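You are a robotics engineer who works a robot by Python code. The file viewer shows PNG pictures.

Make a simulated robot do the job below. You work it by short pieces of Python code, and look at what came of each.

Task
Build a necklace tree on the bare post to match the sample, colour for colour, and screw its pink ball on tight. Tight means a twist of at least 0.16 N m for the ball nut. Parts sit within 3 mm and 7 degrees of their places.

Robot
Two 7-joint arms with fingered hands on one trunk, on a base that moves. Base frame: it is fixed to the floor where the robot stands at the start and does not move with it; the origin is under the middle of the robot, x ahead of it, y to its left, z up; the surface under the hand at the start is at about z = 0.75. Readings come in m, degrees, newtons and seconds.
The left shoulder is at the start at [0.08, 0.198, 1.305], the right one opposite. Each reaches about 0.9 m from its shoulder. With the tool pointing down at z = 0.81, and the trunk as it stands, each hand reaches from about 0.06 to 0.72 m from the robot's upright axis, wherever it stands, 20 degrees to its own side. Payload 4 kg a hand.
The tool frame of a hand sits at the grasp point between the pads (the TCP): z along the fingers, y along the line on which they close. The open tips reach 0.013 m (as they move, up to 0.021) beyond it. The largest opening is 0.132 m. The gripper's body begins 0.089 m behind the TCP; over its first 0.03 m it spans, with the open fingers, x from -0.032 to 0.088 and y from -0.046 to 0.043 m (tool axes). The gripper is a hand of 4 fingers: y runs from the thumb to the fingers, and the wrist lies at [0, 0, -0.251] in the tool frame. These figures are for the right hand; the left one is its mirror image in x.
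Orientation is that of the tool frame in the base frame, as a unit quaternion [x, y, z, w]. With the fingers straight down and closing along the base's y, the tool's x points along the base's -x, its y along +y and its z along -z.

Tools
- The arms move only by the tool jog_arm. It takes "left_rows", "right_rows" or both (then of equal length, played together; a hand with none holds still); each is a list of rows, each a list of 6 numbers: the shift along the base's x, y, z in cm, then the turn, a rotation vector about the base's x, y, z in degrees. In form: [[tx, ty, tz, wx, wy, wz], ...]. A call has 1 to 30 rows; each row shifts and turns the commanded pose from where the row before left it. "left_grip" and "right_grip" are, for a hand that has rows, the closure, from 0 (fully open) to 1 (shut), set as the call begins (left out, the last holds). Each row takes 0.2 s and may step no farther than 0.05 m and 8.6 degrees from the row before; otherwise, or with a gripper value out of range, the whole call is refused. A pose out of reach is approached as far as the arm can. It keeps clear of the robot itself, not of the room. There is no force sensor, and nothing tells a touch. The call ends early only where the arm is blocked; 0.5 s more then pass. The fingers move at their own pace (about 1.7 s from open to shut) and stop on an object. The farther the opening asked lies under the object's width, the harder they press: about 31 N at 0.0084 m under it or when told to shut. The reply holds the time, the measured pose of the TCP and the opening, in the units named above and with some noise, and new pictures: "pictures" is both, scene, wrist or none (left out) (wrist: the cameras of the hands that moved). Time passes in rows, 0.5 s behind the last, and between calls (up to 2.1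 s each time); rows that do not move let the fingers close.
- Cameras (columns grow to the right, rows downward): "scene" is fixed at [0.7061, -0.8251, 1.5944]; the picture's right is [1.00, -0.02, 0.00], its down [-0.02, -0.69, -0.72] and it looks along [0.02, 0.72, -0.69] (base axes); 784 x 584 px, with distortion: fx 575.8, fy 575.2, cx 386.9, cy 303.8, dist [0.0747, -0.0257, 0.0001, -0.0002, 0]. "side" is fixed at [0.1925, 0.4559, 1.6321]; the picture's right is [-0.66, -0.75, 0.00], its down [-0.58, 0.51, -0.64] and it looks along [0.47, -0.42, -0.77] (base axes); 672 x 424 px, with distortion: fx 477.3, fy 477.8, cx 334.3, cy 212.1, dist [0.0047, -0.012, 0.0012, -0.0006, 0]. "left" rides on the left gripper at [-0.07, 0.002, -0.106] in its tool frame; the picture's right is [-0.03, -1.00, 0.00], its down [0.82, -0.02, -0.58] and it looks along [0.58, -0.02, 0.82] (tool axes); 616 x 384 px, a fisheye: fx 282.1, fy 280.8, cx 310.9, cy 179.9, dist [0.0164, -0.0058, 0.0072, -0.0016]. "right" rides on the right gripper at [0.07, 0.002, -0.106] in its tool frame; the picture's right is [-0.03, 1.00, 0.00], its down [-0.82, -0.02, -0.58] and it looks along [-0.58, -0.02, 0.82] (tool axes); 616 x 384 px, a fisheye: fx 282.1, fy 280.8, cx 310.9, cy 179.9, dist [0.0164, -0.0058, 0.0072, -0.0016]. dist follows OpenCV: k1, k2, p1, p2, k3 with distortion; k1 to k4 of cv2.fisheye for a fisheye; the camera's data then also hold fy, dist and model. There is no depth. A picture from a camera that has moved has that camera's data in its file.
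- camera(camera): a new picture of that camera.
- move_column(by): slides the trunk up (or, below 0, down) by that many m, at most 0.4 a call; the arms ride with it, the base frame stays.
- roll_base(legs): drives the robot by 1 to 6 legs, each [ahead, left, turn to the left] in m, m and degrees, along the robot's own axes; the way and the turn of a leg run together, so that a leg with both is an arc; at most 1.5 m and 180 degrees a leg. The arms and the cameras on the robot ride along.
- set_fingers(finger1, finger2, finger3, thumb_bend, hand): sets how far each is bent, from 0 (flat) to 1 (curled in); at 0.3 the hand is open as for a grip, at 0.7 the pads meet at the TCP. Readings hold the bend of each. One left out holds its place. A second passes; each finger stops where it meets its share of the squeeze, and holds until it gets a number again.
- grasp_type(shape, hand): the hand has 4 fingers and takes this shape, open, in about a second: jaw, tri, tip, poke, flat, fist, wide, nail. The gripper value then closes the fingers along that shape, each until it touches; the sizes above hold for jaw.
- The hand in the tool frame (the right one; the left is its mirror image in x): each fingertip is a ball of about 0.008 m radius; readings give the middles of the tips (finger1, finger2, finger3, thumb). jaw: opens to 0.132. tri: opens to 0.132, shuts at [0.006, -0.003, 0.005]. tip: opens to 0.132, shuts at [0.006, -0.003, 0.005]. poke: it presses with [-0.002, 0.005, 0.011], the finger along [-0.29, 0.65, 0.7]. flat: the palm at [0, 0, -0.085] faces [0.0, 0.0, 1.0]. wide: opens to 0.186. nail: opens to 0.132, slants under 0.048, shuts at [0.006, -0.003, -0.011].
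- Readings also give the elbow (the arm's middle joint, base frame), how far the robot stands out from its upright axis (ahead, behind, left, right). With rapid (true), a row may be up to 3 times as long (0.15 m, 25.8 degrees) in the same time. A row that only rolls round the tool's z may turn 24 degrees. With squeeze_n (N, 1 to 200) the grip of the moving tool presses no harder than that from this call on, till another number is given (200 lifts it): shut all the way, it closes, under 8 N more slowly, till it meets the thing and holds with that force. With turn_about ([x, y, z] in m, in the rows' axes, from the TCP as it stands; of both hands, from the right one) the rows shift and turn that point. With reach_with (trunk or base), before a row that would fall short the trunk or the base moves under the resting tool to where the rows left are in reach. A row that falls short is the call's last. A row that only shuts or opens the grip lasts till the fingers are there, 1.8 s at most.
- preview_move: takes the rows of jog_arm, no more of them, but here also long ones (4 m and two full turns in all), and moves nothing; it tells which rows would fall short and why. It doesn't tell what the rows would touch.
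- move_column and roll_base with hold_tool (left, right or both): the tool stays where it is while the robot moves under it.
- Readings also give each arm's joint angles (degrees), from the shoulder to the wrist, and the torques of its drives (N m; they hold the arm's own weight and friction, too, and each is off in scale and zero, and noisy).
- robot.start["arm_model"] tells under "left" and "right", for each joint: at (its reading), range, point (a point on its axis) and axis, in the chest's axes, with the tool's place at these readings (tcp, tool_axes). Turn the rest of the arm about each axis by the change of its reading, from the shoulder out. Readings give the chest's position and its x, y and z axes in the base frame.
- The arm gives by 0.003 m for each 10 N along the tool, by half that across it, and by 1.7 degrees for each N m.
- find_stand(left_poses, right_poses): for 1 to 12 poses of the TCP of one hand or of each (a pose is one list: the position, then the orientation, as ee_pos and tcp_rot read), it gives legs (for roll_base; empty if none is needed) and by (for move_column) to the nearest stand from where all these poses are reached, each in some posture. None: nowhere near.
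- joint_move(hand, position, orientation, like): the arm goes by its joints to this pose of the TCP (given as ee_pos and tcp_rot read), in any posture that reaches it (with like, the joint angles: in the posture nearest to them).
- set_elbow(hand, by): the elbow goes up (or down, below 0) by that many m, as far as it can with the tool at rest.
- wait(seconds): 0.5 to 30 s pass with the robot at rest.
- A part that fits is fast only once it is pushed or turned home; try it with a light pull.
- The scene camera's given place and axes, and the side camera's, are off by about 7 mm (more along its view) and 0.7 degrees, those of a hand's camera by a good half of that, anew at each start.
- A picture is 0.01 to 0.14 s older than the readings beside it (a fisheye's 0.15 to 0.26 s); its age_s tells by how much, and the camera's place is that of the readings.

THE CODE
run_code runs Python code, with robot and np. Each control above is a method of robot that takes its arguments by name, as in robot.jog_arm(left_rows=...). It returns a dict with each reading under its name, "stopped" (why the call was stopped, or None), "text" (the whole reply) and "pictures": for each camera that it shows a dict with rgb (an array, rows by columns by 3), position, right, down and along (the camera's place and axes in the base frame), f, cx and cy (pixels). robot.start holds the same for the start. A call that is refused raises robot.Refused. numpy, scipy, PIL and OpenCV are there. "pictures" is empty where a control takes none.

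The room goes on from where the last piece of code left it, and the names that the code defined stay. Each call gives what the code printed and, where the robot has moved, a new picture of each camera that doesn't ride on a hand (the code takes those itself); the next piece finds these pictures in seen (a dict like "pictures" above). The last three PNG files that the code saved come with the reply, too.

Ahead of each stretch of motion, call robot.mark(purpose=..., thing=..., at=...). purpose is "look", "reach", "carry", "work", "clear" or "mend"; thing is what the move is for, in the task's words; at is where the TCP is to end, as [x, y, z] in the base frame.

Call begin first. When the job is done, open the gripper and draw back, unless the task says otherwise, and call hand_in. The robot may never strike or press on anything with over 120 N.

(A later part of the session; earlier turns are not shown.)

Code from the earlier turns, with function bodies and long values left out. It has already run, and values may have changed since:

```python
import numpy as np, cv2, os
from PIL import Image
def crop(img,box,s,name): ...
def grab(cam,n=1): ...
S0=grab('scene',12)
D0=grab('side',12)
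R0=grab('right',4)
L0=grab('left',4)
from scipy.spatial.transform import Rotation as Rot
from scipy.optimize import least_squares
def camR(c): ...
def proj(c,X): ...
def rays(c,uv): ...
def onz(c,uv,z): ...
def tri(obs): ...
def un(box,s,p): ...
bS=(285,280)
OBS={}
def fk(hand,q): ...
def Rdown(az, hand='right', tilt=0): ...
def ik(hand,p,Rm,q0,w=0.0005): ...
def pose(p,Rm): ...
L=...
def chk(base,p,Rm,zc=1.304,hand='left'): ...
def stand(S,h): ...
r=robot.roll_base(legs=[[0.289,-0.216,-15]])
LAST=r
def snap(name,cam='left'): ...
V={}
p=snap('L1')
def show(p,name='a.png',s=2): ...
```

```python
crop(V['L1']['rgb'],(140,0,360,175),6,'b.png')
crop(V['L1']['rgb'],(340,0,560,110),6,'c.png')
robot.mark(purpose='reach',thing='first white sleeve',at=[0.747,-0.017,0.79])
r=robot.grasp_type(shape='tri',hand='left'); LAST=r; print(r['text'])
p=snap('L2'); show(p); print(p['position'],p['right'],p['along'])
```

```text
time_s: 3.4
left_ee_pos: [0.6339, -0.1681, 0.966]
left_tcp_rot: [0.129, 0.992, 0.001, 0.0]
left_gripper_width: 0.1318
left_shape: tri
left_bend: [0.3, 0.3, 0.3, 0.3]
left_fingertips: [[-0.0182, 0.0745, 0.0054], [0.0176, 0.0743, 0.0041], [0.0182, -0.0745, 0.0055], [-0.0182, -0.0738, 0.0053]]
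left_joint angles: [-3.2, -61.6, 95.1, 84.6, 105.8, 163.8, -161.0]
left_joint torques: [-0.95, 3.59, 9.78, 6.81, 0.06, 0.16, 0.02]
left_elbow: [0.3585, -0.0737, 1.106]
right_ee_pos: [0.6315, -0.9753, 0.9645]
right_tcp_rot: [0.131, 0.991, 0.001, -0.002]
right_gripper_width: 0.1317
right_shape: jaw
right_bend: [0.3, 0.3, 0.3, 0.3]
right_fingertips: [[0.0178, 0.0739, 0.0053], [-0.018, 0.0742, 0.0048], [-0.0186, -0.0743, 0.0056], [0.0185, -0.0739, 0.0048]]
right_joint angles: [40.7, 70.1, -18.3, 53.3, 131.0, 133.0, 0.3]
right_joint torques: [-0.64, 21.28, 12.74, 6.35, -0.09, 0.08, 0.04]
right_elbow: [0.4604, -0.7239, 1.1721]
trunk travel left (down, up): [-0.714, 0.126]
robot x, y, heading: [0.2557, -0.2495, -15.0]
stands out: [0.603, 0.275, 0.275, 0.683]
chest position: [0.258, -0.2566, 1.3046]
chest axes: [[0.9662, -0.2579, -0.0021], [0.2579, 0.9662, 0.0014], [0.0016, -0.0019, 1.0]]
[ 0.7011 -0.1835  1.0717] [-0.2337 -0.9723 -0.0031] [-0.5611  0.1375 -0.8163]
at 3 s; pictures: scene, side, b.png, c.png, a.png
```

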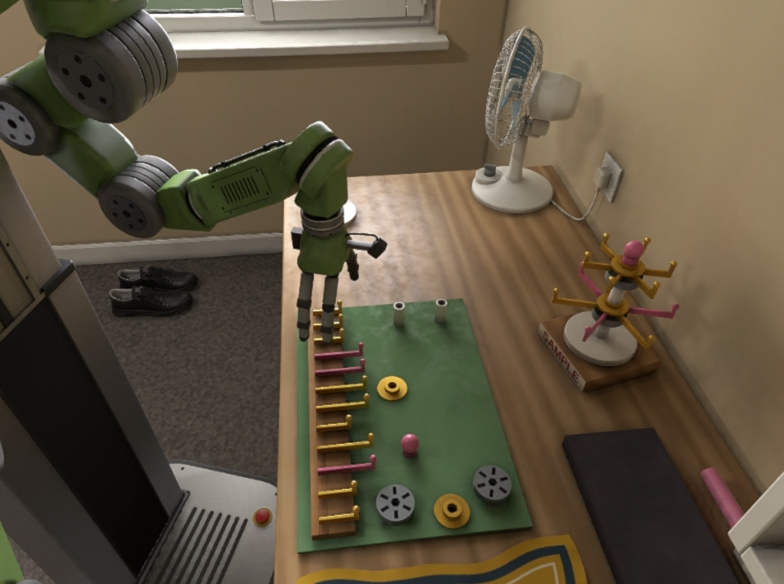

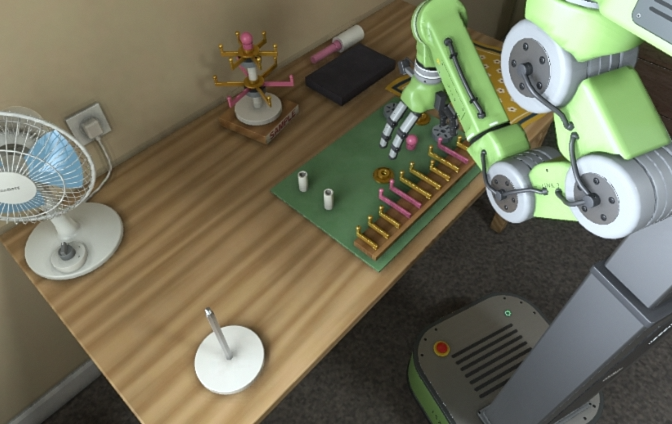

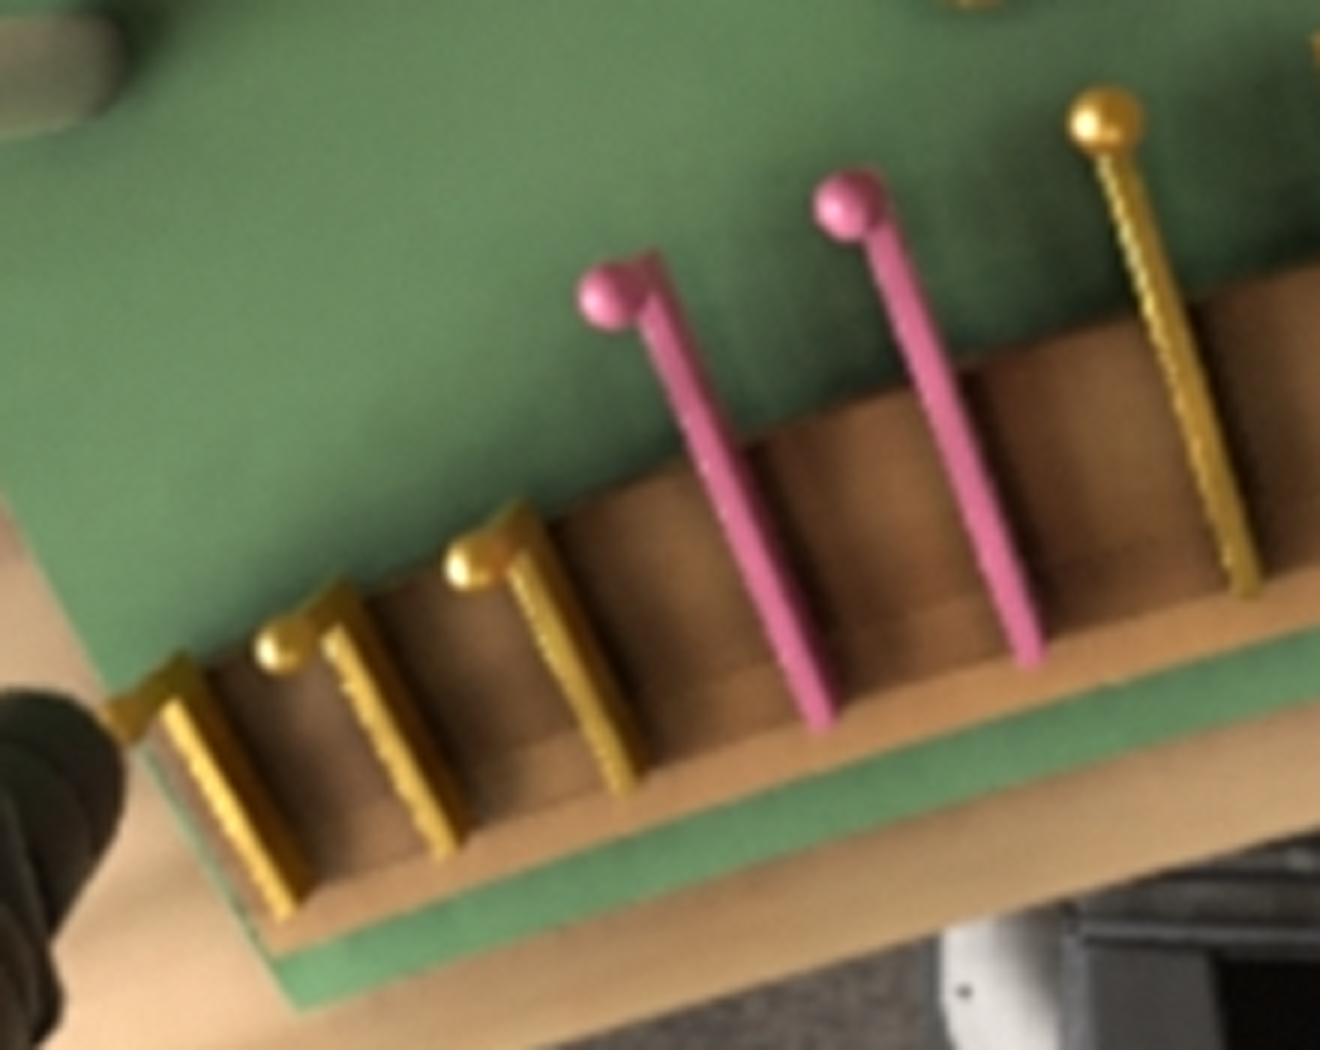

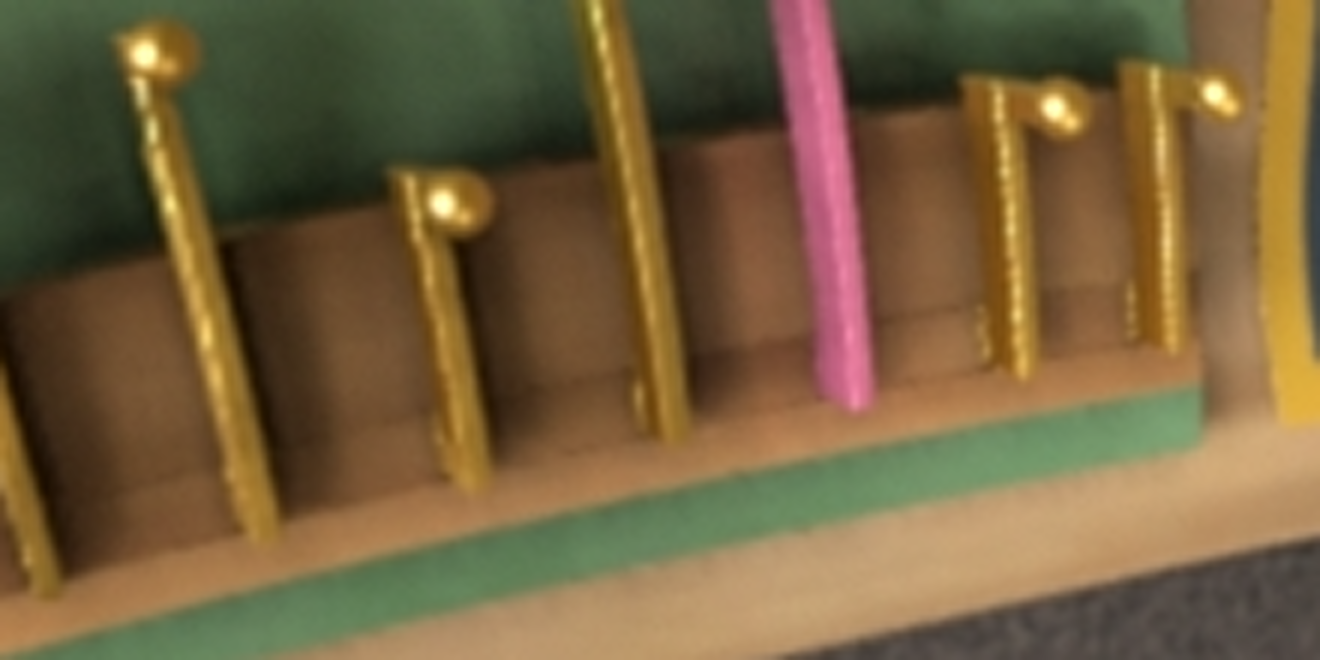

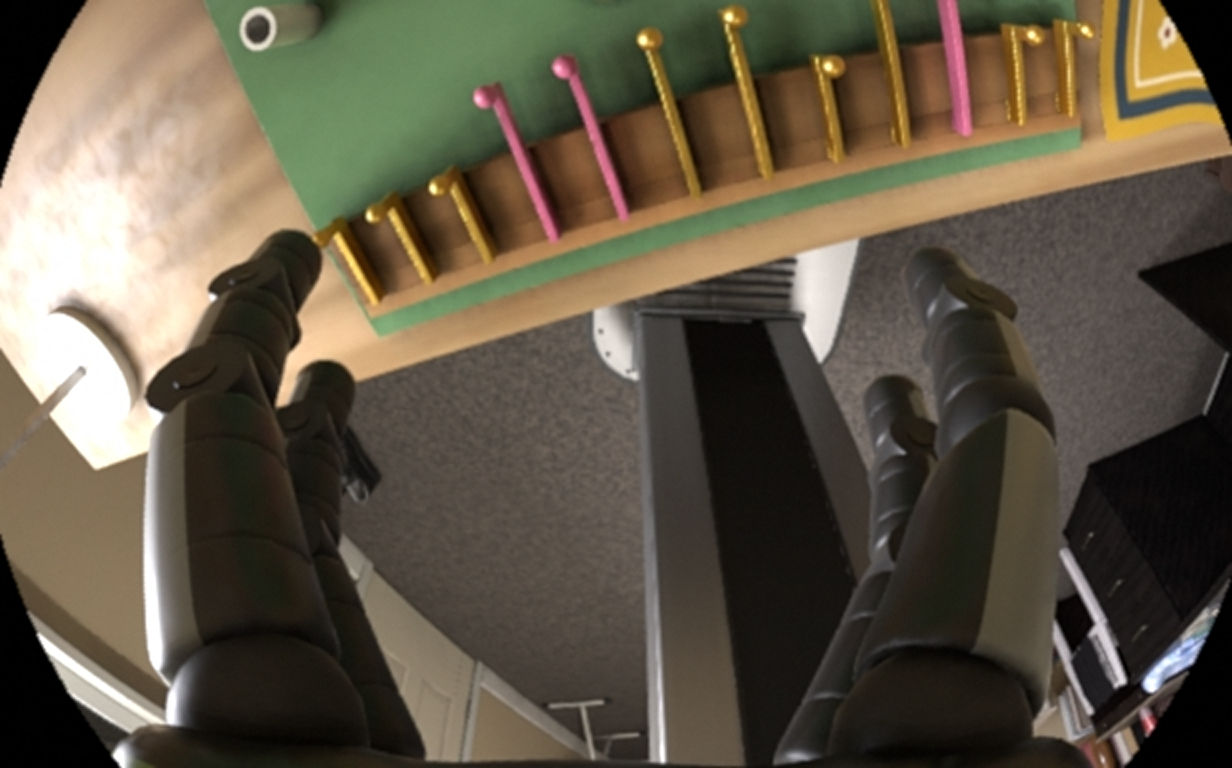

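```python
from scipy.ndimage import map_coordinates, gaussian_filter1d, spline_filter
def prep(c):
    if 'sp' not in c:
        im=c['rgb'].astype(np.float32)
        c['sp']=[spline_filter(cv2.GaussianBlur(im[...,k],(0,0),0.5),order=3) for k in range(3)]
    return c['sp']
def samp(c,uv):
    sp=prep(c); sh=uv.shape[:-1]; co=[uv[...,1].ravel(),uv[...,0].ravel()]
    return np.stack([map_coordinates(s,co,order=3,prefilter=False,mode='nearest').reshape(sh) for s in sp],-1)
def edges(c,p,n,rng=2.5,feat=None,sign=0,sig=None):
    # p,n: Nx2; returns offset along n, strength
    t=np.arange(-rng-1,rng+1.001,0.125)
    uv=p[:,None,:]+n[:,None,:]*t[None,:,None]
    v=samp(c,uv)
    if feat is not None: v=feat(v)[...,None]
    g=np.gradient(v,0.125,axis=1)
    m=np.sqrt((g**2).sum(-1)) if sign==0 else np.maximum(sign*g.sum(-1)/np.sqrt(g.shape[-1]),0)
    pk=np.zeros_like(m,bool); pk[:,1:-1]=(m[:,1:-1]>m[:,:-2])&(m[:,1:-1]>=m[:,2:])&(np.abs(t[1:-1])<=rng)
    w=m*pk*np.exp(-0.5*(t/(sig or rng))**2)
    i=np.clip(w.argmax(1),1,len(t)-2); a=np.arange(len(p))
    y0,y1,y2=m[a,i-1],m[a,i],m[a,i+1]; den=y0-2*y1+y2
    d=np.where(np.abs(den)>1e-9,0.5*(y0-y2)/np.where(np.abs(den)>1e-9,den,1),0)
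    off=t[i]+np.clip(d,-1,1)*0.125; st=y1*(w.max(1)>0)
    H,W=c['rgb'].shape[:2]; st=st*((p[:,0]>2)&(p[:,0]<W-3)&(p[:,1]>2)&(p[:,1]<H-3))
    return off,st
def sph_outline(c,X,r,ang):
    d=X-c['position']; D=np.linalg.norm(d); w=d/D
    u=camR(c)[0]; u=u-w*(u@w); u/=np.linalg.norm(u); v=np.cross(w,u)
    return X-w*r*r/D+r*np.sqrt(1-(r/D)**2)*(np.cos(ang)[:,None]*u+np.sin(ang)[:,None]*v)
def circ(C,r,ang,Rm=np.eye(3)):
    return np.asarray(C)+r*(np.cos(ang)[:,None]*Rm[:,0]+np.sin(ang)[:,None]*Rm[:,1])
def seg(a,b,n=12,m=0.0):
    t=np.linspace(m,1-m,n)[:,None]; return np.asarray(a)*(1-t)+np.asarray(b)*t
def tang(uv):
    t=np.gradient(uv,axis=0); t/=np.maximum(np.linalg.norm(t,axis=1),1e-9)[:,None]; return np.stack([t[:,1],-t[:,0]],1)
def efit(model,x0,rngs=(3,2,1.5,1.2),prior=None,minst=4,fs=0.3,scale=None,extra=None):
    # model(x)-> list of (cam, pts3d, opts); edges are found along the normals
    x=np.array(x0,float)
    for rng in rngs:
        M=[]
        for c,P3,o in model(x):
            uv=proj(c,P3); n=tang(uv)
            off,st=edges(c,uv,n,rng*o.get('k',1),o.get('feat'),o.get('sign',0))
            w=np.clip((st-minst)/10,0,1)*o.get('w',1)
            if 'mask' in o: w=w*o['mask'](uv)
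            M.append((uv+n*off[:,None],n,w))
        def f(y):
            out=[((proj(c,P3)-q)*n).sum(1)*w for (c,P3,o),(q,n,w) in zip(model(y),M)]
            return np.concatenate(out)
        def g(y):
            e=f(y); e=np.sign(e)*np.sqrt(fs*fs*np.log1p((e/fs)**2))
            if prior is not None: e=np.r_[e,0.3*(y-prior[0])/prior[1]]
            if extra is not None: e=np.r_[e,0.3*extra(y)]
            return e
        s=least_squares(g,x,x_scale=(scale if scale is not None else 'jac'),max_nfev=30); x=s.x
    e=f(x); W=np.concatenate([m[2] for m in M]); ok=W>0.3
    info={'rms':float(np.sqrt(np.mean(e[ok]**2))) if ok.any() else 9,'mad':float(np.median(np.abs(e[ok]))) if ok.any() else 9,'n':int(ok.sum()),'M':M,'J':s.jac}
    return x,info
def over(c,curves,box,s=6,name=None,pts=None,gain=1,M=None):
    x0,y0,x1,y1=[int(b) for b in box]; H,W=c['rgb'].shape[:2]
    im=cv2.warpAffine(c['rgb'],np.array([[s,0,-x0*s+(s-1)/2],[0,s,-y0*s+(s-1)/2]],float),((x1-x0)*s,(y1-y0)*s),flags=cv2.INTER_CUBIC)
    if gain!=1: im=np.clip(255*(im/255.)**(1/gain),0,255).astype(np.uint8)
    T=lambda uv:((np.asarray(uv)-[x0,y0])*s+(s-1)/2)
    for P3 in curves:
        q=T(proj(c,P3)); cv2.polylines(im,[np.round(q*16).astype(np.int32)],False,(0,255,255),1,cv2.LINE_AA,4)
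    if pts is not None:
        for q in T(pts): cv2.drawMarker(im,tuple(np.round(q).astype(int).tolist()),(255,0,0),cv2.MARKER_CROSS,9,1)
    if M is not None:
        for qq,n,w in M:
            for q in T(qq[w>0.3]): cv2.circle(im,tuple(np.round(q).astype(int).tolist()),1,(255,0,0),-1)
    if name: Image.fromarray(im).save(name)
    return im
def around(c,X,h,hy=None):
    u=proj(c,X)[0]; hy=hy or h; return (int(u[0])-h,int(u[1])-hy,int(u[0])+h,int(u[1])+hy)
def mosaic(ims,nc,name):
    h=max(i.shape[0] for i in ims); w=max(i.shape[1] for i in ims); nr=-(-len(ims)//nc)
    o=np.zeros((nr*(h+2),nc*(w+2),3),np.uint8)
    for k,i in enumerate(ims): o[k//nc*(h+2):k//nc*(h+2)+i.shape[0],k%nc*(w+2):k%nc*(w+2)+i.shape[1]]=i
    Image.fromarray(o).save(name)
A360=np.linspace(0,2*np.pi,49)
def ballfit(c,uv,dist,r,ang=A360,fixr=False,rngs=(2,1.5,1.2),feat=None,sign=0):
    def mk(x): return c['position']+rays(c,x[:2])[0]*dist
    x,info=efit(lambda x:[(c,sph_outline(c,mk(x),x[2],ang),{'feat':feat,'sign':sign})],[uv[0],uv[1],r],rngs=rngs,prior=(np.array([uv[0],uv[1],r]),np.array([3,3,1e-5 if fixr else r*0.1])),scale=[1,1,1e-3])
    return x,mk(x),info
# observations per view
VO={n:{} for n in V}
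for k,(a,b) in OBS.items(): VO['S0'][k]=a; VO['D0'][k]=b
c=V['L2']
man={'t1':(376,215),'t2':(438,187),'t3':(484,97),'t4':(564,68),'t5':(650,39),'t6':(734,17),'t7':(832,67),'t10':(1034,35),'t11':(1086,31),'sleeveA':(259,29),'postBase':(81,371),'matNR':(1080,147),'matNL':(380,336)}
for k,v in man.items(): VO['L2'][k]=un((0,0),2,v)
for k,v in {'t11':(257,519),'t7':(808,461),'t5':(961,538),'t4':(1043,524),'t3':(1120,510),'sleeveA':(1178,694),'sleeveB':(1072,870),'cap1':(851,604),'cap2':(115,876),'hub2':(183,1023),'matNR':(82,52)}.items(): VO['R0'][k]=un((410,95),6,v)
VO['S0']['matNL']=un(bS,4,(49,125))
ims=[]
for n in('S0','D0','L2','R0'):
    c=V[n]
    for k in list(VO[n]):
        if k[0]=='t' or k[:2] in('su','sl') and k[2].isdigit():
            X,_=tri([(S0,OBS[k][0]),(D0,OBS[k][1])]); d=np.linalg.norm(X-c['position'])+0.02
            if n in('L2','R0'):
                x,Xc,info=ballfit(c,VO[n][k],d,0.0055); VO[n][k]=tuple(x[:2]); print(n,k,x,round(info['mad'],2))
                ims.append(over(c,[sph_outline(c,Xc,x[2],A360)],around(c,Xc,12),8))
mosaic(ims,7,'a.png')
ims=[]
for n in('S0','D0','S1','D1'):
    c=V[n]; rd=V['L0']['read'] if n[1]=='0' else V['L2']['read']
    for h in('left','right'):
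        F=Rot.from_quat(rd[h+'_tcp_rot']).apply(rd[h+'_fingertips'])+rd[h+'_ee_pos']; u=proj(c,F.mean(0))[0]
        if 0<u[0]<c['rgb'].shape[1] and 0<u[1]<c['rgb'].shape[0] and (F.mean(0)-c['position'])@c['along']>.3:
            b=around(c,F.mean(0),36); print(n,h,b)
            ims.append(over(c,[sph_outline(c,f,0.008,A360) for f in F],b,6))
mosaic(ims,3,'b.png')
```

```text
L2 t1 [187.9064 106.4526   0.0059] 0.17
L2 t2 [219.8665  92.8517   0.0059] 0.09
L2 t3 [242.1088  47.9253   0.0056] 0.14
L2 t4 [282.0558  32.9643   0.0056] 0.1
L2 t5 [324.7885  19.0523   0.0056] 0.06
L2 t6 [367.5741   7.7732   0.0054] 0.14
L2 t7 [416.7248  32.5675   0.0053] 0.16
L2 t10 [517.5785  16.4074   0.0046] 0.13
L2 t11 [542.7181  14.4956   0.0058] 0.12
R0 t11 [452.1822 181.4206   0.0058] 0.09
R0 t7 [544.269  171.4147   0.0055] 0.12
R0 t5 [569.8597 184.2078   0.0052] 0.14
R0 t4 [583.0903 181.4858   0.0051] 0.26
R0 t3 [595.8544 179.4439   0.005 ] 0.07
S0 left (157, 152, 229, 224)
D0 left (369, 311, 441, 383)
D0 right (530, 41, 602, 113)
S1 left (296, 271, 368, 343)
D1 left (381, 104, 453, 176)
D1 right (576, -25, 648, 47)
at 3 s; pictures: a.png, b.png
```

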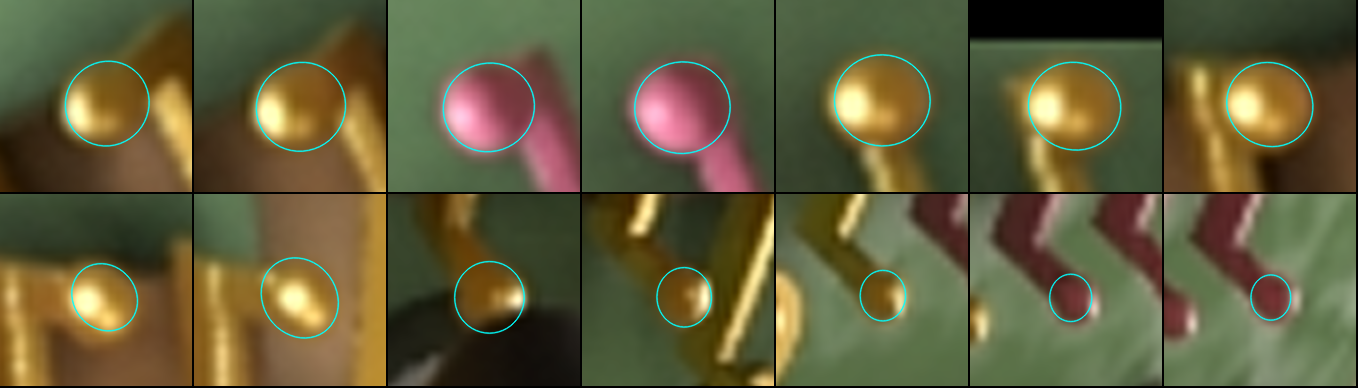

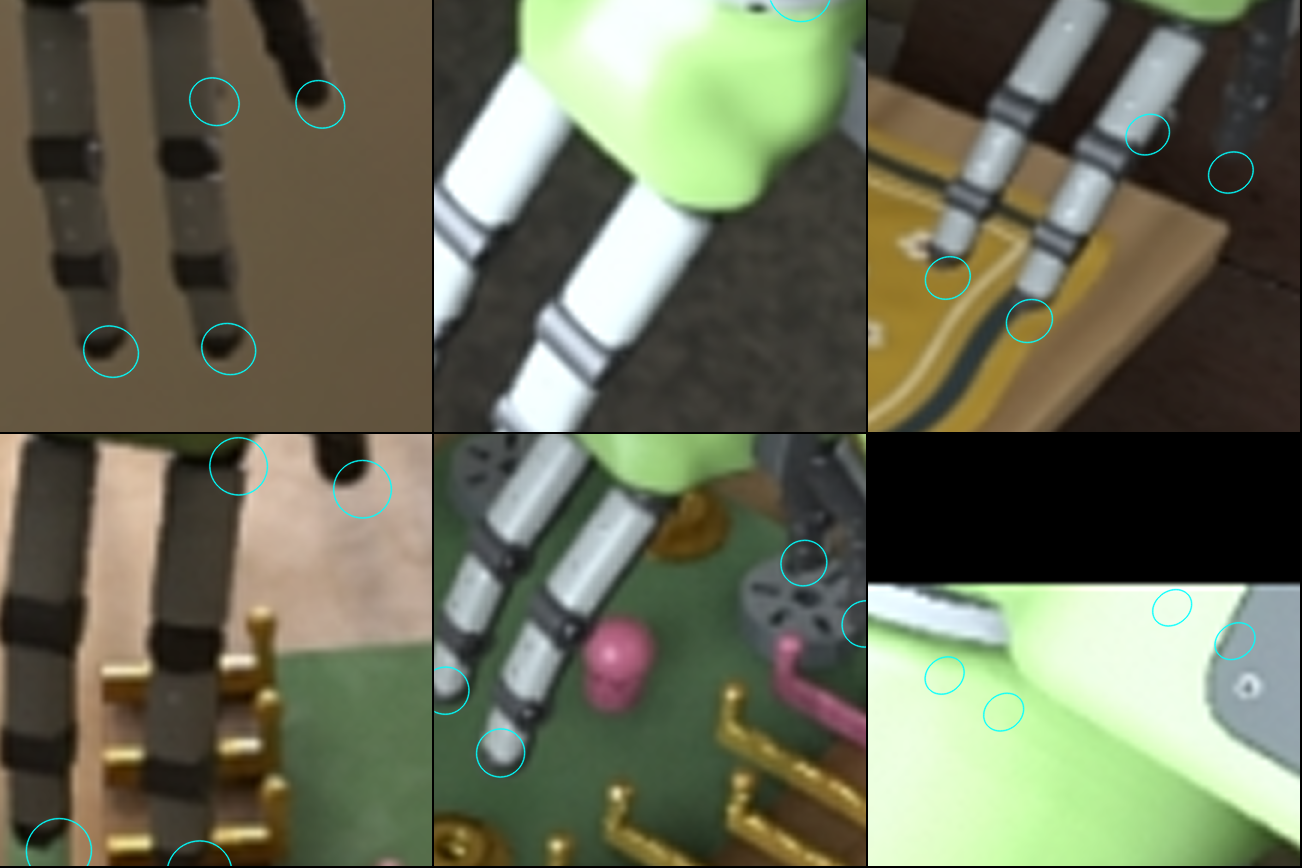

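```python
snap('S2','scene'); snap('D2','side')
def tipsW(rd,h='left'): return Rot.from_quat(rd[h+'_tcp_rot']).apply(rd[h+'_fingertips'])+rd[h+'_ee_pos']
ims=[]
for n,h in(('S0','left'),('D0','left'),('D0','right'),('S2','left'),('D2','left')):
    c=V[n]; F=tipsW(V['L0']['read'] if n[1]=='0' else V['L2']['read'],h)
    for i,f in enumerate(F):
        b=around(c,f,12); ims.append(over(c,[sph_outline(c,f,0.008,A360)],b,10,gain=1.4)); print(n,h,i,b[:2],proj(c,f)[0].round(1))
mosaic(ims,4,'a.png')
ims=[]
c=V['L2']; F=tipsW(c['read'])
MT={'left':(np.array([-0.07,0.002,-0.106]),None),'right':(np.array([0.07,0.002,-0.106]),None)}
# mean mount rotation from the picture data
for h,ns in(('left',('L0','L1','L2')),('right',('R0','R1'))):
    Rs=[Rot.from_matrix(camR(V[n])@Rot.from_quat(V[n]['read'][h+'_tcp_rot']).as_matrix()) for n in ns]
    MT[h]=(MT[h][0],Rot.concatenate(Rs).mean().as_matrix()); print(MT[h][1])
def toolcam(c,h='left',mt=None):
    t,Rm=mt or MT[h]; d=dict(c); d['position']=t; d['right'],d['down'],d['along']=Rm; return d
tc=toolcam(c)
for f in np.array(c['read']['left_fingertips']):
    b=around(tc,f,35); ims.append(over(tc,[sph_outline(tc,f,0.008,A360)],b,7,gain=1.6)); print(b)
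mosaic(ims,2,'b.png')
```

```text
S0 left 0 (197, 156) [209.9 168.9]
S0 left 1 (180, 156) [192.2 168.5]
S0 left 2 (163, 198) [175.  210.1]
S0 left 3 (182, 197) [194.6 209.7]
D0 left 0 (348, 359) [360.6 371. ]
D0 left 1 (366, 377) [378.5 389.6]
D0 left 2 (435, 312) [447.8 324.8]
D0 left 3 (417, 296) [429.4 308.8]
D0 right 0 (544, 82) [556.4  94. ]
D0 right 1 (530, 74) [542.8  86.8]
D0 right 2 (564, 50) [576.1  62.9]
D0 right 3 (577, 57) [590.   69.3]
S2 left 0 (343, 267) [355.9 279.7]
S2 left 1 (323, 263) [335.3 275.9]
S2 left 2 (293, 327) [305.3 339.9]
S2 left 3 (316, 331) [328.8 343.7]
D2 left 0 (370, 134) [382.4 146.3]
D2 left 1 (379, 144) [391.6 156.7]
D2 left 2 (440, 123) [452.4 135.2]
D2 left 3 (430, 113) [442.1 125. ]
[[-0.0236 -0.9997  0.0004]
 [ 0.8164 -0.0195 -0.5772]
 [ 0.5771 -0.0133  0.8166]]
[[-0.0265  0.9996 -0.0004]
 [-0.8157 -0.0218 -0.578 ]
 [-0.5778 -0.0149  0.816 ]]
(121, 95, 191, 165)
(137, 157, 207, 227)
(411, 161, 481, 231)
(430, 102, 500, 172)
at 3 s; pictures: a.png, b.png
```

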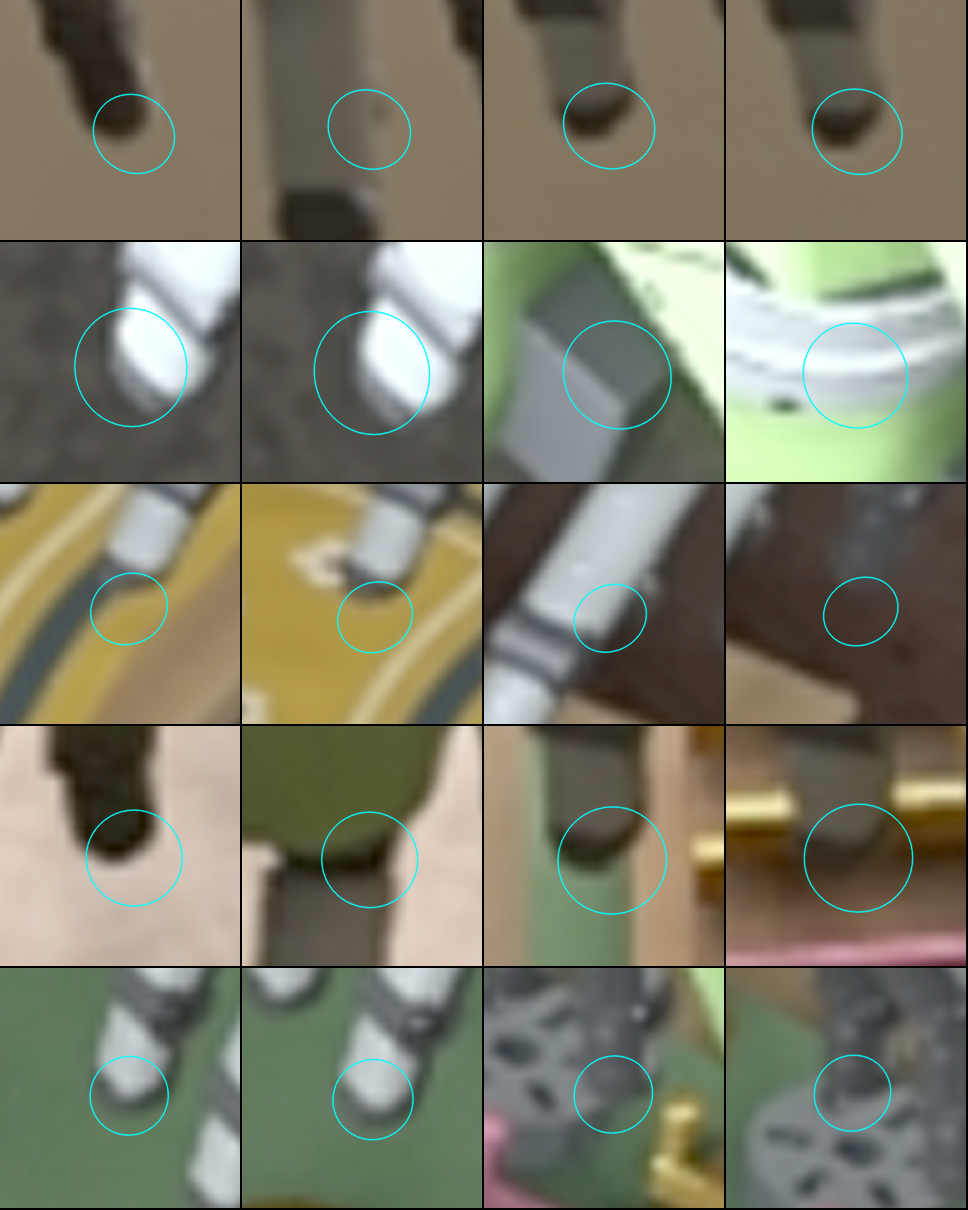

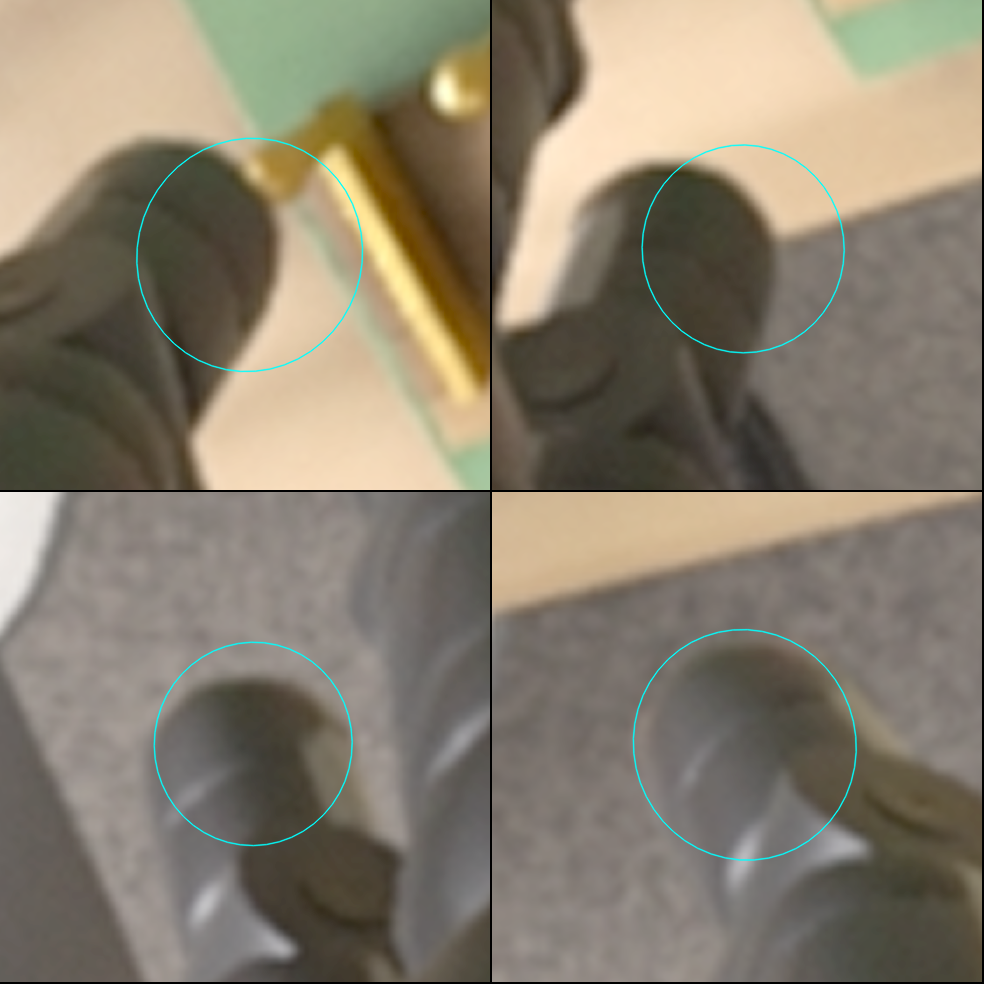

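```python
TIPOBS=[]  # (view, hand, finger, uv)
for n,h,i,b,p in [('S0','left',0,(197,156),(115,108)),('S0','left',2,(163,198),(107,102)),('S0','left',3,(182,197),(114,111)),('D0','left',0,(348,359),(160,120)),('D0','left',1,(366,377),(165,130)),
 ('D0','right',0,(544,82),(137,71)),('D0','right',1,(530,74),(140,83)),('D0','right',3,(577,57),(142,68)),('S2','left',0,(343,267),(115,97)),('S2','left',2,(293,327),(111,100)),('S2','left',3,(316,331),(112,104)),
 ('D2','left',0,(370,134),(131,110)),('D2','left',1,(379,144),(137,117)),('D2','left',2,(440,123),(132,102)),('D2','left',3,(430,113),(130,96))]:
    TIPOBS.append((n,h,i,un(b,10,p)))
ims=[]; HT=[]
for h,cn,gs in(('left','L2',[((121,95),(170,245),(185,385)),((137,157),(180,260),(200,375)),((411,161),(247,280),(160,320)),((430,102),(250,258),(150,320))]),):
    tc=toolcam(V[cn]); F=np.array(V[cn]['read']['left_fingertips'])
    for f,(b,p,(a0,a1)) in zip(F,gs):
        ang=np.radians(np.linspace(a0+30,a1,25))
        x,Xc,info=ballfit(tc,un(b,7,p),np.linalg.norm(f-tc['position']),0.0072,ang,rngs=(3,2,1.5)); print(x,info['mad']); HT.append((f,x[:2].copy()))
        ims.append(over(tc,[sph_outline(tc,Xc,x[2],A360)],(b[0],b[1],b[0]+70,b[1]+70),6,gain=1.6,M=info['M']))
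mosaic(ims,2,'a.png')
def tcp_of(c,h):
    # mean of the pose reading and of the pose behind the picture's data
    t,Rm=MT[h]; R1=camR(c).T@Rm; R2=Rot.from_quat(c['read'][h+'_tcp_rot']).as_matrix()
    Rr=Rot.from_matrix([R1,R2]).mean().as_matrix()
    return 0.5*(c['position']-Rr@t+np.array(c['read'][h+'_ee_pos'])),Rr
def mkcam(c,p,Rc):
    d={k:c[k] for k in('f','fy','cx','cy','dist','model','rgb','name')}
    if 'sp' in c: d['sp']=c['sp']
    d['position']=np.array(p); d['right'],d['down'],d['along']=Rc; return d
def rv(x): return Rot.from_rotvec(x).as_matrix()
names=[k for k in OBS]+['matNL']
X0={k:tri([(S0,OBS[k][0]),(D0,OBS[k][1])])[0] for k in OBS}; X0['matNL']=np.array([.54,.02,.77])
POS={'l0':tcp_of(V['L0'],'left'),'r0':tcp_of(V['R0'],'right'),'l2':tcp_of(V['L2'],'left')}
def unpack(x):
    C={}
    for j,n in enumerate(('S0','D0')): C[n]=mkcam(V[n],V[n]['position']+x[6*j:6*j+3],camR(V[n])@rv(x[6*j+3:6*j+6]))
    mt={h:(MT[h][0]+x[12+6*j:15+6*j],MT[h][1]@rv(x[15+6*j:18+6*j])) for j,h in enumerate(('left','right'))}
    ps={k:(POS[k][0]+x[24+6*j:27+6*j],rv(x[27+6*j:30+6*j])@POS[k][1]) for j,k in enumerate(POS)}
    for n,h,k in(('L2','left','l2'),('R0','right','r0')):
        C[n]=mkcam(V[n],ps[k][0]+ps[k][1]@mt[h][0],mt[h][1]@ps[k][1].T)
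    X={k:X0[k]+x[44+3*j:47+3*j] for j,k in enumerate(names)}
    return C,mt,ps,X,x[42:44]
sg=np.r_[([.007]*3+[.01]*3)*2,([.004]*3+[.006]*3)*2,([.001]*3+[.002]*3)*3,.002,.002]
def res(x):
    C,mt,ps,X,to=unpack(x); e=[x[:44]/sg]
    for n in C:
        ks=list(VO[n]); e.append(((proj(C[n],[X[k] for k in ks])-np.array([VO[n][k] for k in ks]))/0.4).ravel())
    def vis(f): return f+np.array([0,np.sign(f[1])*to[0],to[1]])
    for n,h,i,uv in TIPOBS:
        k={'S0left':'l0','D0left':'l0','D0right':'r0','S2left':'l2','D2left':'l2'}[n+h]
        f=ps[k][0]+ps[k][1]@vis(np.array(robot.start[h+'_fingertips'][i])); e.append((proj(C[n[0]+'0'],f)[0]-uv)/0.7)
    tc=toolcam(V['L2'],mt=mt['left'])
    for f,uv in HT: e.append((proj(tc,vis(f))[0]-uv)/1.0)
    e.append((X['postTop']-X['postBase'])[:2]/0.001)
    for g in(['t%d'%i for i in range(12)],['matFL','matNR','matFR','matNL'],['hub1','hub2'],['cap1','cap2']):
        z=np.array([X[k][2] for k in g]); e.append((z-z.mean())/0.0007)
    return np.concatenate(e)
s=least_squares(res,np.zeros(44+3*len(names)),loss='soft_l1',x_scale=0.001)
C,mt,ps,X,to=unpack(s.x); print(s.x[:42].reshape(-1,6),to,np.sqrt(np.mean(s.fun**2)))
for k in names: print(k,X[k])
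```

```text
[143.7984 131.6149   0.0083] 0.09714405445433916
[162.3748 194.6175   0.0082] 0.13105211704391045
[445.8009 202.034    0.0084] 0.1549131640117749
[467.0815 139.1041   0.0077] 0.15031927357685085
[[-0.0014 -0.0044  0.0062  0.0073  0.0018  0.0044]
 [ 0.0028 -0.0033 -0.0006 -0.0111  0.0033  0.008 ]
 [ 0.0017 -0.0023  0.0053 -0.001  -0.0049  0.0065]
 [ 0.0006 -0.0007  0.0008 -0.0058 -0.0015 -0.0045]
 [ 0.     -0.0004 -0.0002  0.0001  0.     -0.0004]
 [ 0.0003 -0.0002  0.0004 -0.0004  0.0001 -0.0004]
 [-0.0004  0.001  -0.0002  0.0006  0.0004  0.0002]] [ 0.0001 -0.0007] 0.4958985236823836
sleeveA [ 0.7504 -0.0181  0.8111]
sleeveB [ 0.8354 -0.0108  0.8106]
cap1 [ 0.7322 -0.1837  0.7727]
cap2 [ 0.8151 -0.417   0.7728]
hub1 [ 0.7297 -0.4078  0.7771]
hub2 [ 0.8814 -0.3783  0.7772]
ball [ 0.7567 -0.3123  0.7857]
t0 [0.6336 0.0001 0.8052]
t1 [ 0.637  -0.039   0.8052]
t2 [ 0.6404 -0.0783  0.8052]
t3 [ 0.6765 -0.1143  0.805 ]
t4 [ 0.6799 -0.1535  0.8049]
t5 [ 0.6835 -0.1928  0.8053]
t6 [ 0.6868 -0.2319  0.8052]
t7 [ 0.6579 -0.2738  0.8054]
t8 [ 0.6939 -0.3098  0.8051]
t9 [ 0.697  -0.3495  0.8053]
t10 [ 0.6687 -0.3912  0.8054]
t11 [ 0.6718 -0.4299  0.8042]
matFL [0.8899 0.0532 0.7595]
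matNR [ 0.5874 -0.4703  0.7593]
matFR [ 0.933  -0.4407  0.7593]
postTop [0.5971 0.3683 0.9586]
postBase [0.5969 0.3679 0.771 ]
sBall [ 1.1293 -0.094   1.0031]
su0 [ 1.1075 -0.0276  0.983 ]
su1 [ 1.0623 -0.0777  0.9834]
su2 [ 1.083  -0.1413  0.9832]
su3 [ 1.149  -0.1564  0.9822]
su4 [ 1.194  -0.1072  0.9823]
su5 [ 1.1737 -0.0431  0.9824]
sl0 [1.097  0.0026 0.893 ]
sl1 [ 1.0307 -0.0702  0.8927]
sl2 [ 1.0613 -0.1667  0.8925]
sl3 [ 1.1586 -0.1878  0.8924]
sl4 [ 1.2272 -0.1143  0.8917]
sCornerA [ 1.0293 -0.0441  0.782 ]
sCornerB [ 1.0774 -0.1932  0.7806]
matNL [0.5429 0.024  0.7593]
at 3 s; pictures: a.png
```

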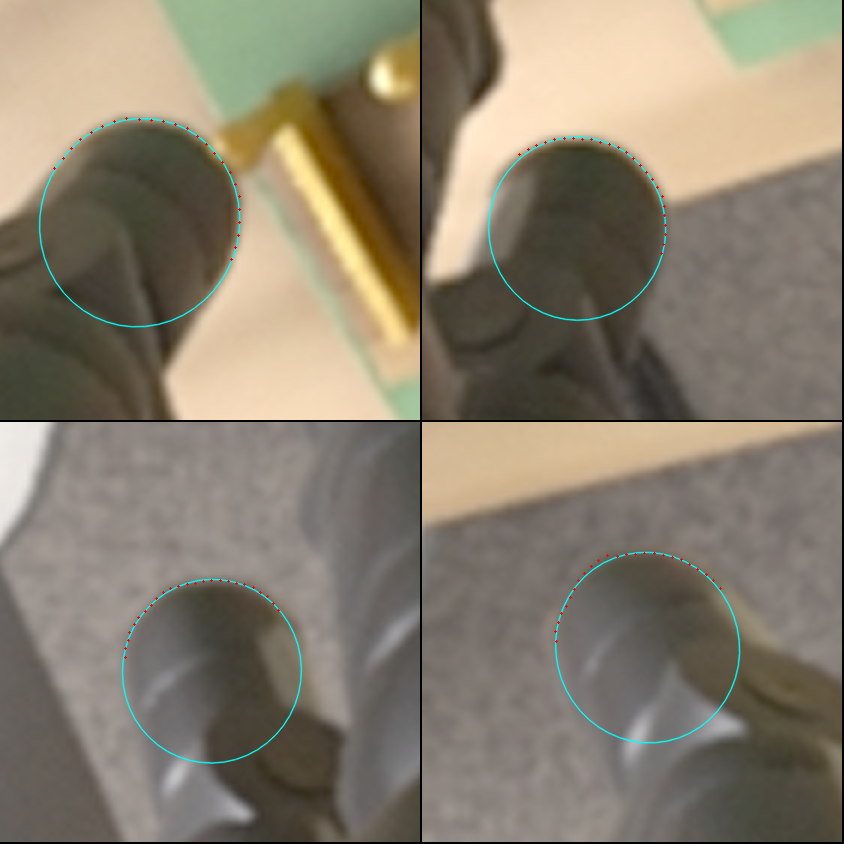

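```python
from scipy.interpolate import PchipInterpolator
MT0=dict(MT); MTC=mt['left']; CS=C['S0']; CD=C['D0']; XW=X
CMD={'p':ps['l2'][0].copy(),'az':-15.0,'tilt':0.0}
def Rc(az,tilt=0): return Rdown(az,'left',tilt)
def plan(wps,vmax=0.04,rmax=8.0,rollmax=20.0,nmin=2,ease=True,start=None):
    st=start or CMD
    K=[np.r_[st['p'],st['az'],st['tilt']]]
    for w in wps:
        w=list(w); 
        if len(w)<4: w.append(K[-1][3])
        if len(w)<5: w.append(K[-1][4])
        K.append(np.array(w,float))
    K=np.array(K); pure=np.allclose(K[:,4],0)
    rm=rollmax if pure else rmax
    cost=lambda D:np.sqrt((np.linalg.norm(D[:,:3],axis=1)/vmax)**2+(np.hypot(D[:,3],D[:,4])/rm)**2)
    u=np.r_[0,np.cumsum(np.maximum(cost(np.diff(K,axis=0)),1e-6))]
    uu=np.linspace(0,u[-1],600); Pp=PchipInterpolator(u,K)(uu)
    D=np.diff(Pp,axis=0); cs=np.r_[0,np.cumsum(np.maximum(np.linalg.norm(D[:,:3],axis=1)/vmax,np.hypot(D[:,3],D[:,4])/rm))]+np.arange(600)*1e-9
    Ltot=cs[-1]; n=max(nmin,int(np.ceil(Ltot+(2 if ease else 0))))
    w=np.ones(n)
    if ease and n>=3:
        w=np.minimum(1,np.minimum(np.arange(1,n+1),np.arange(n,0,-1))/3+0.001)
        if Ltot*w.max()/w.sum()>1.0:
            n+=1; w=np.minimum(1,np.minimum(np.arange(1,n+1),np.arange(n,0,-1))/3+0.001)
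    ss=np.r_[0,np.cumsum(w)]/w.sum()*Ltot
    Q=np.stack([np.interp(ss,cs,Pp[:,k]) for k in range(5)],1); Q[0]=K[0]; Q[-1]=K[-1]
    return Q
def rows_of(Q):
    return [list(map(float,np.r_[(b[:3]-a[:3])*100,np.degrees(Rot.from_matrix(Rc(b[3],b[4])@Rc(a[3],a[4]).T).as_rotvec())])) for a,b in zip(Q[:-1],Q[1:])]
HIST=[]
def brief(r):
    p=np.array(r['left_ee_pos']); Rm=Rot.from_quat(r['left_tcp_rot']).as_matrix()
    dr=np.degrees(Rot.from_matrix(Rm@Rc(CMD['az'],CMD['tilt']).T).as_rotvec())
    print('t %.1f'%r['time_s'],'stop',r['stopped'],'cmd',CMD['p'],'az %.1f'%CMD['az'],'err mm',((p-CMD['p'])*1e3).round(1),'deg',dr.round(2),'w',r['left_gripper_width'],'q',r['left_joint angles'],'tq',r['left_joint torques'],'chest z',r['chest position'][2])
def run(Q,**kw):
    global LAST
    rows=rows_of(Q)
    for i in range(0,len(rows),30):
        r=robot.jog_arm(left_rows=rows[i:i+30],**kw); LAST=r; e=Q[min(i+30,len(rows))]
        CMD.update(p=e[:3].copy(),az=float(e[3]),tilt=float(e[4])); HIST.append((dict(CMD),{k:v for k,v in r.items() if k not in('pictures',)})); brief(r)
        if r['stopped']: print(r['text']); break
    return r
def prev(Q):
    t=robot.preview_move(left_rows=rows_of(Q)[:30])['text']; print(len(Q)-1,'rows;',t); return 'every row is in reach' in t
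def snap(name,cam='left'):
    p=dict(robot.camera(camera=cam)['pictures'][cam]); p['name']=name
    p['read']={k:v for k,v in LAST.items() if k not in('pictures','text')}; p['cmd']=dict(CMD)
    V[name]=p; VO.setdefault(name,{}); return p
Q=plan([(0.745,-0.03,0.895,100)])
print(np.round(rows_of(Q),2)); ok=prev(Q)
```

```text
[[ 0.62  0.76 -0.39  0.    0.    6.4 ]
 [ 1.25  1.52 -0.79  0.    0.   12.79]
 [ 1.86  2.28 -1.18  0.    0.   19.15]
 [ 1.86  2.28 -1.18  0.    0.   19.15]
 [ 1.86  2.28 -1.18  0.    0.   19.15]
 [ 1.86  2.28 -1.18  0.    0.   19.15]
 [ 1.25  1.52 -0.79  0.    0.   12.79]
 [ 0.62  0.76 -0.39  0.    0.    6.4 ]]
8 rows; left hand would fall short: row 3, 4, 5, 6, 7, 8 (row 3: the arm would meet the robot's body; short by 0.01 m and 6.0 degrees; another posture of the arm reaches the last pose; with reach_with the robot looks for a place from which the rows are in reach)
left fingertips at the last pose, as now bent (base frame): [[0.668, -0.023, 0.889], [0.675, -0.059, 0.889], [0.82, -0.033, 0.889], [0.814, 0.002, 0.889]]
at 3 s; pictures: scene, side
```

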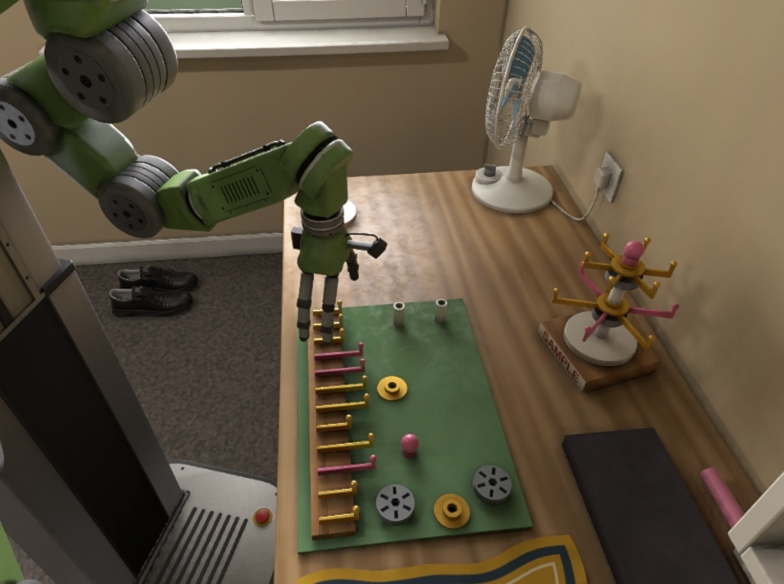

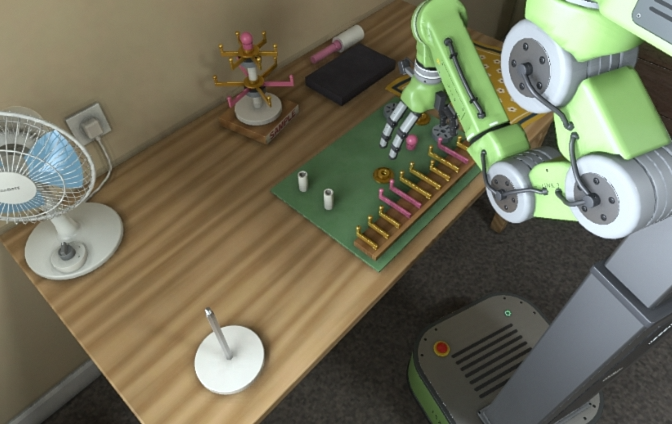

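```python
def prevw(wps):
    K=[np.r_[CMD['p'],CMD['az'],CMD['tilt']]]
    for w in wps:
        w=list(w)
        if len(w)<4: w.append(K[-1][3])
        if len(w)<5: w.append(K[-1][4])
        w=np.array(w,float); n=int(abs(w[3]-K[-1][3])//150)+1; a=K[-1]
        for j in range(n): K.append(a+(w-a)*(j+1)/n)
    print(len(K)-1,robot.preview_move(left_rows=rows_of(np.array(K)))['text'].split('\n')[0])
pre=[(0.72,-0.14,0.92,35),(0.745,-0.03,0.895,100)]
prevw(pre)
pre2=pre+[(0.75,-0.02,0.8,100),(0.75,-0.02,0.9,100),(0.62,0.3,1.02,200),(0.597,0.368,1.02,225),(0.597,0.368,0.88,225),(0.597,0.368,1.0,225)]
prevw(pre2)
for y in (0,-0.04,-0.08,-0.115,-0.155,-0.2):
    x=0.615-y*0.088
    print(y,end=' '); prevw(pre2+[(0.66,0.15,0.9,90),(x+.03,y,0.85,5),(x,y,0.84,5),(x,y,0.775,5),(x,y,0.82,5),(0.68,0.15,0.9,90)])
```

```text
2 every row is in reach
8 every row is in reach
0 14 left hand would fall short: row 10, 11 (row 10: the arm would meet the robot's body; short by 0.099 m and 53.0 degrees; another posture of the arm reaches the last pose; with reach_with the robot looks for a place from which the rows are in reach)
-0.04 14 left hand would fall short: row 10 (row 10: the arm would meet the robot's body; short by 0.143 m and 62.0 degrees; another posture of the arm reaches the last pose; with reach_with the robot looks for a place from which the rows are in reach)
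-0.08 14 left hand would fall short: row 10 (row 10: the arm would meet the robot's body; short by 0.181 m and 66.0 degrees; another posture of the arm reaches the last pose; with reach_with the robot looks for a place from which the rows are in reach)
-0.115 14 left hand would fall short: row 10 (row 10: the arm would meet the robot's body; short by 0.215 m and 68.0 degrees; another posture of the arm reaches the last pose; with reach_with the robot looks for a place from which the rows are in reach)
-0.155 14 left hand would fall short: row 10 (row 10: the arm would meet the robot's body; short by 0.254 m and 70.0 degrees; another posture of the arm reaches the last pose; with reach_with the robot looks for a place from which the rows are in reach)
-0.2 14 left hand would fall short: row 10 (row 10: the arm would meet the robot's body; short by 0.295 m and 71.0 degrees; another posture of the arm reaches the last pose; with reach_with the robot looks for a place from which the rows are in reach)
at 3 s; pictures: scene, side
```

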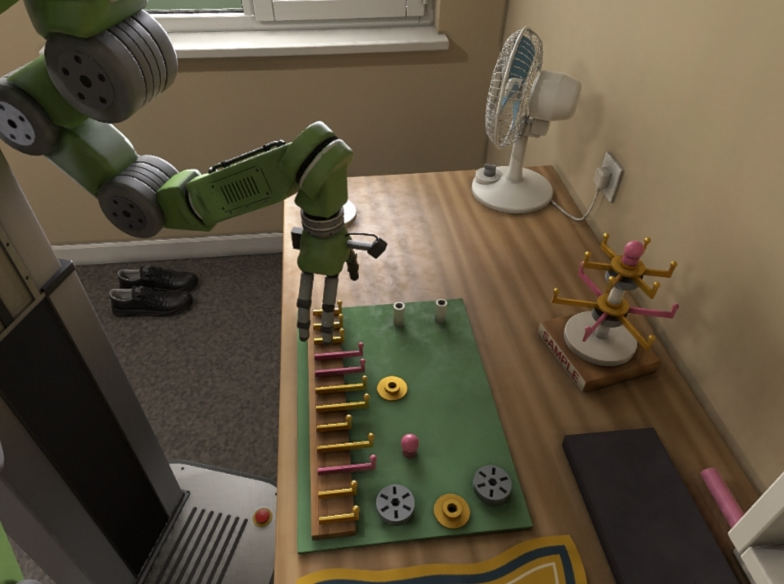

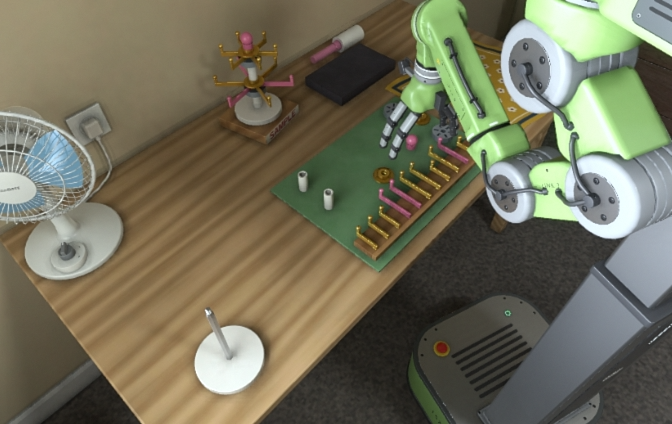

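```python
import re
SH=np.array([0.257,-0.255,0])+Rot.from_euler('z',-15,degrees=True).apply([.0775,.199,0]); print(SH)
def ptext(wps):
    K=[np.r_[CMD['p'],CMD['az'],CMD['tilt']]]+[np.array(list(w)+[0]*(5-len(w)),float) for w in wps]
    return robot.preview_move(left_rows=rows_of(np.array(K)))['text'].split('\n')[0]
def pol(b,d,z,az): return (SH[0]+d*np.cos(np.radians(b)),SH[1]+d*np.sin(np.radians(b)),z,az)
for b in(-10,0,10,20,30,45,60):
    for z in(0.78,0.84,0.92):
        ds=np.arange(0.44,0.17,-0.02)
        w=[(0.80,-0.14,0.9,35),pol(b/2,0.46,z,b+60),pol(b,0.46,z,b+60)]+[pol(b,d,z,b+60) for d in ds]
        t=ptext(w); m=re.search(r'\(row (\d+): ([^;]*)',t)
        print(b,z,(ds[int(m.group(1))-4].round(2),m.group(2)) if m else 'ok')
```

```text
[ 0.3834 -0.0828  0.    ]
-10 0.78 (np.float64(0.2), "the arm would meet the robot's body")
-10 0.84 ok
-10 0.92 ok
0 0.78 (np.float64(0.2), "the arm would meet the robot's body")
0 0.84 (np.float64(0.2), "the arm would meet the robot's body")
0 0.92 (np.float64(0.3), "the arm would meet the robot's body")
10 0.78 (np.float64(0.18), "the arm would meet the robot's body")
10 0.84 (np.float64(0.18), "the arm would meet the robot's body")
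10 0.92 (np.float64(0.28), "the arm would meet the robot's body")
20 0.78 (np.float64(0.2), "the arm would meet the robot's body")
20 0.84 (np.float64(0.18), "the arm would meet the robot's body")
20 0.92 (np.float64(0.28), "the arm would meet the robot's body")
30 0.78 (np.float64(0.18), "the arm would meet the robot's body")
30 0.84 (np.float64(0.18), "the arm would meet the robot's body")
30 0.92 (np.float64(0.3), "the arm would meet the robot's body")
45 0.78 ok
45 0.84 ok
45 0.92 ok
60 0.78 ok
60 0.84 ok
60 0.92 ok
at 3 s; pictures: scene, side
```

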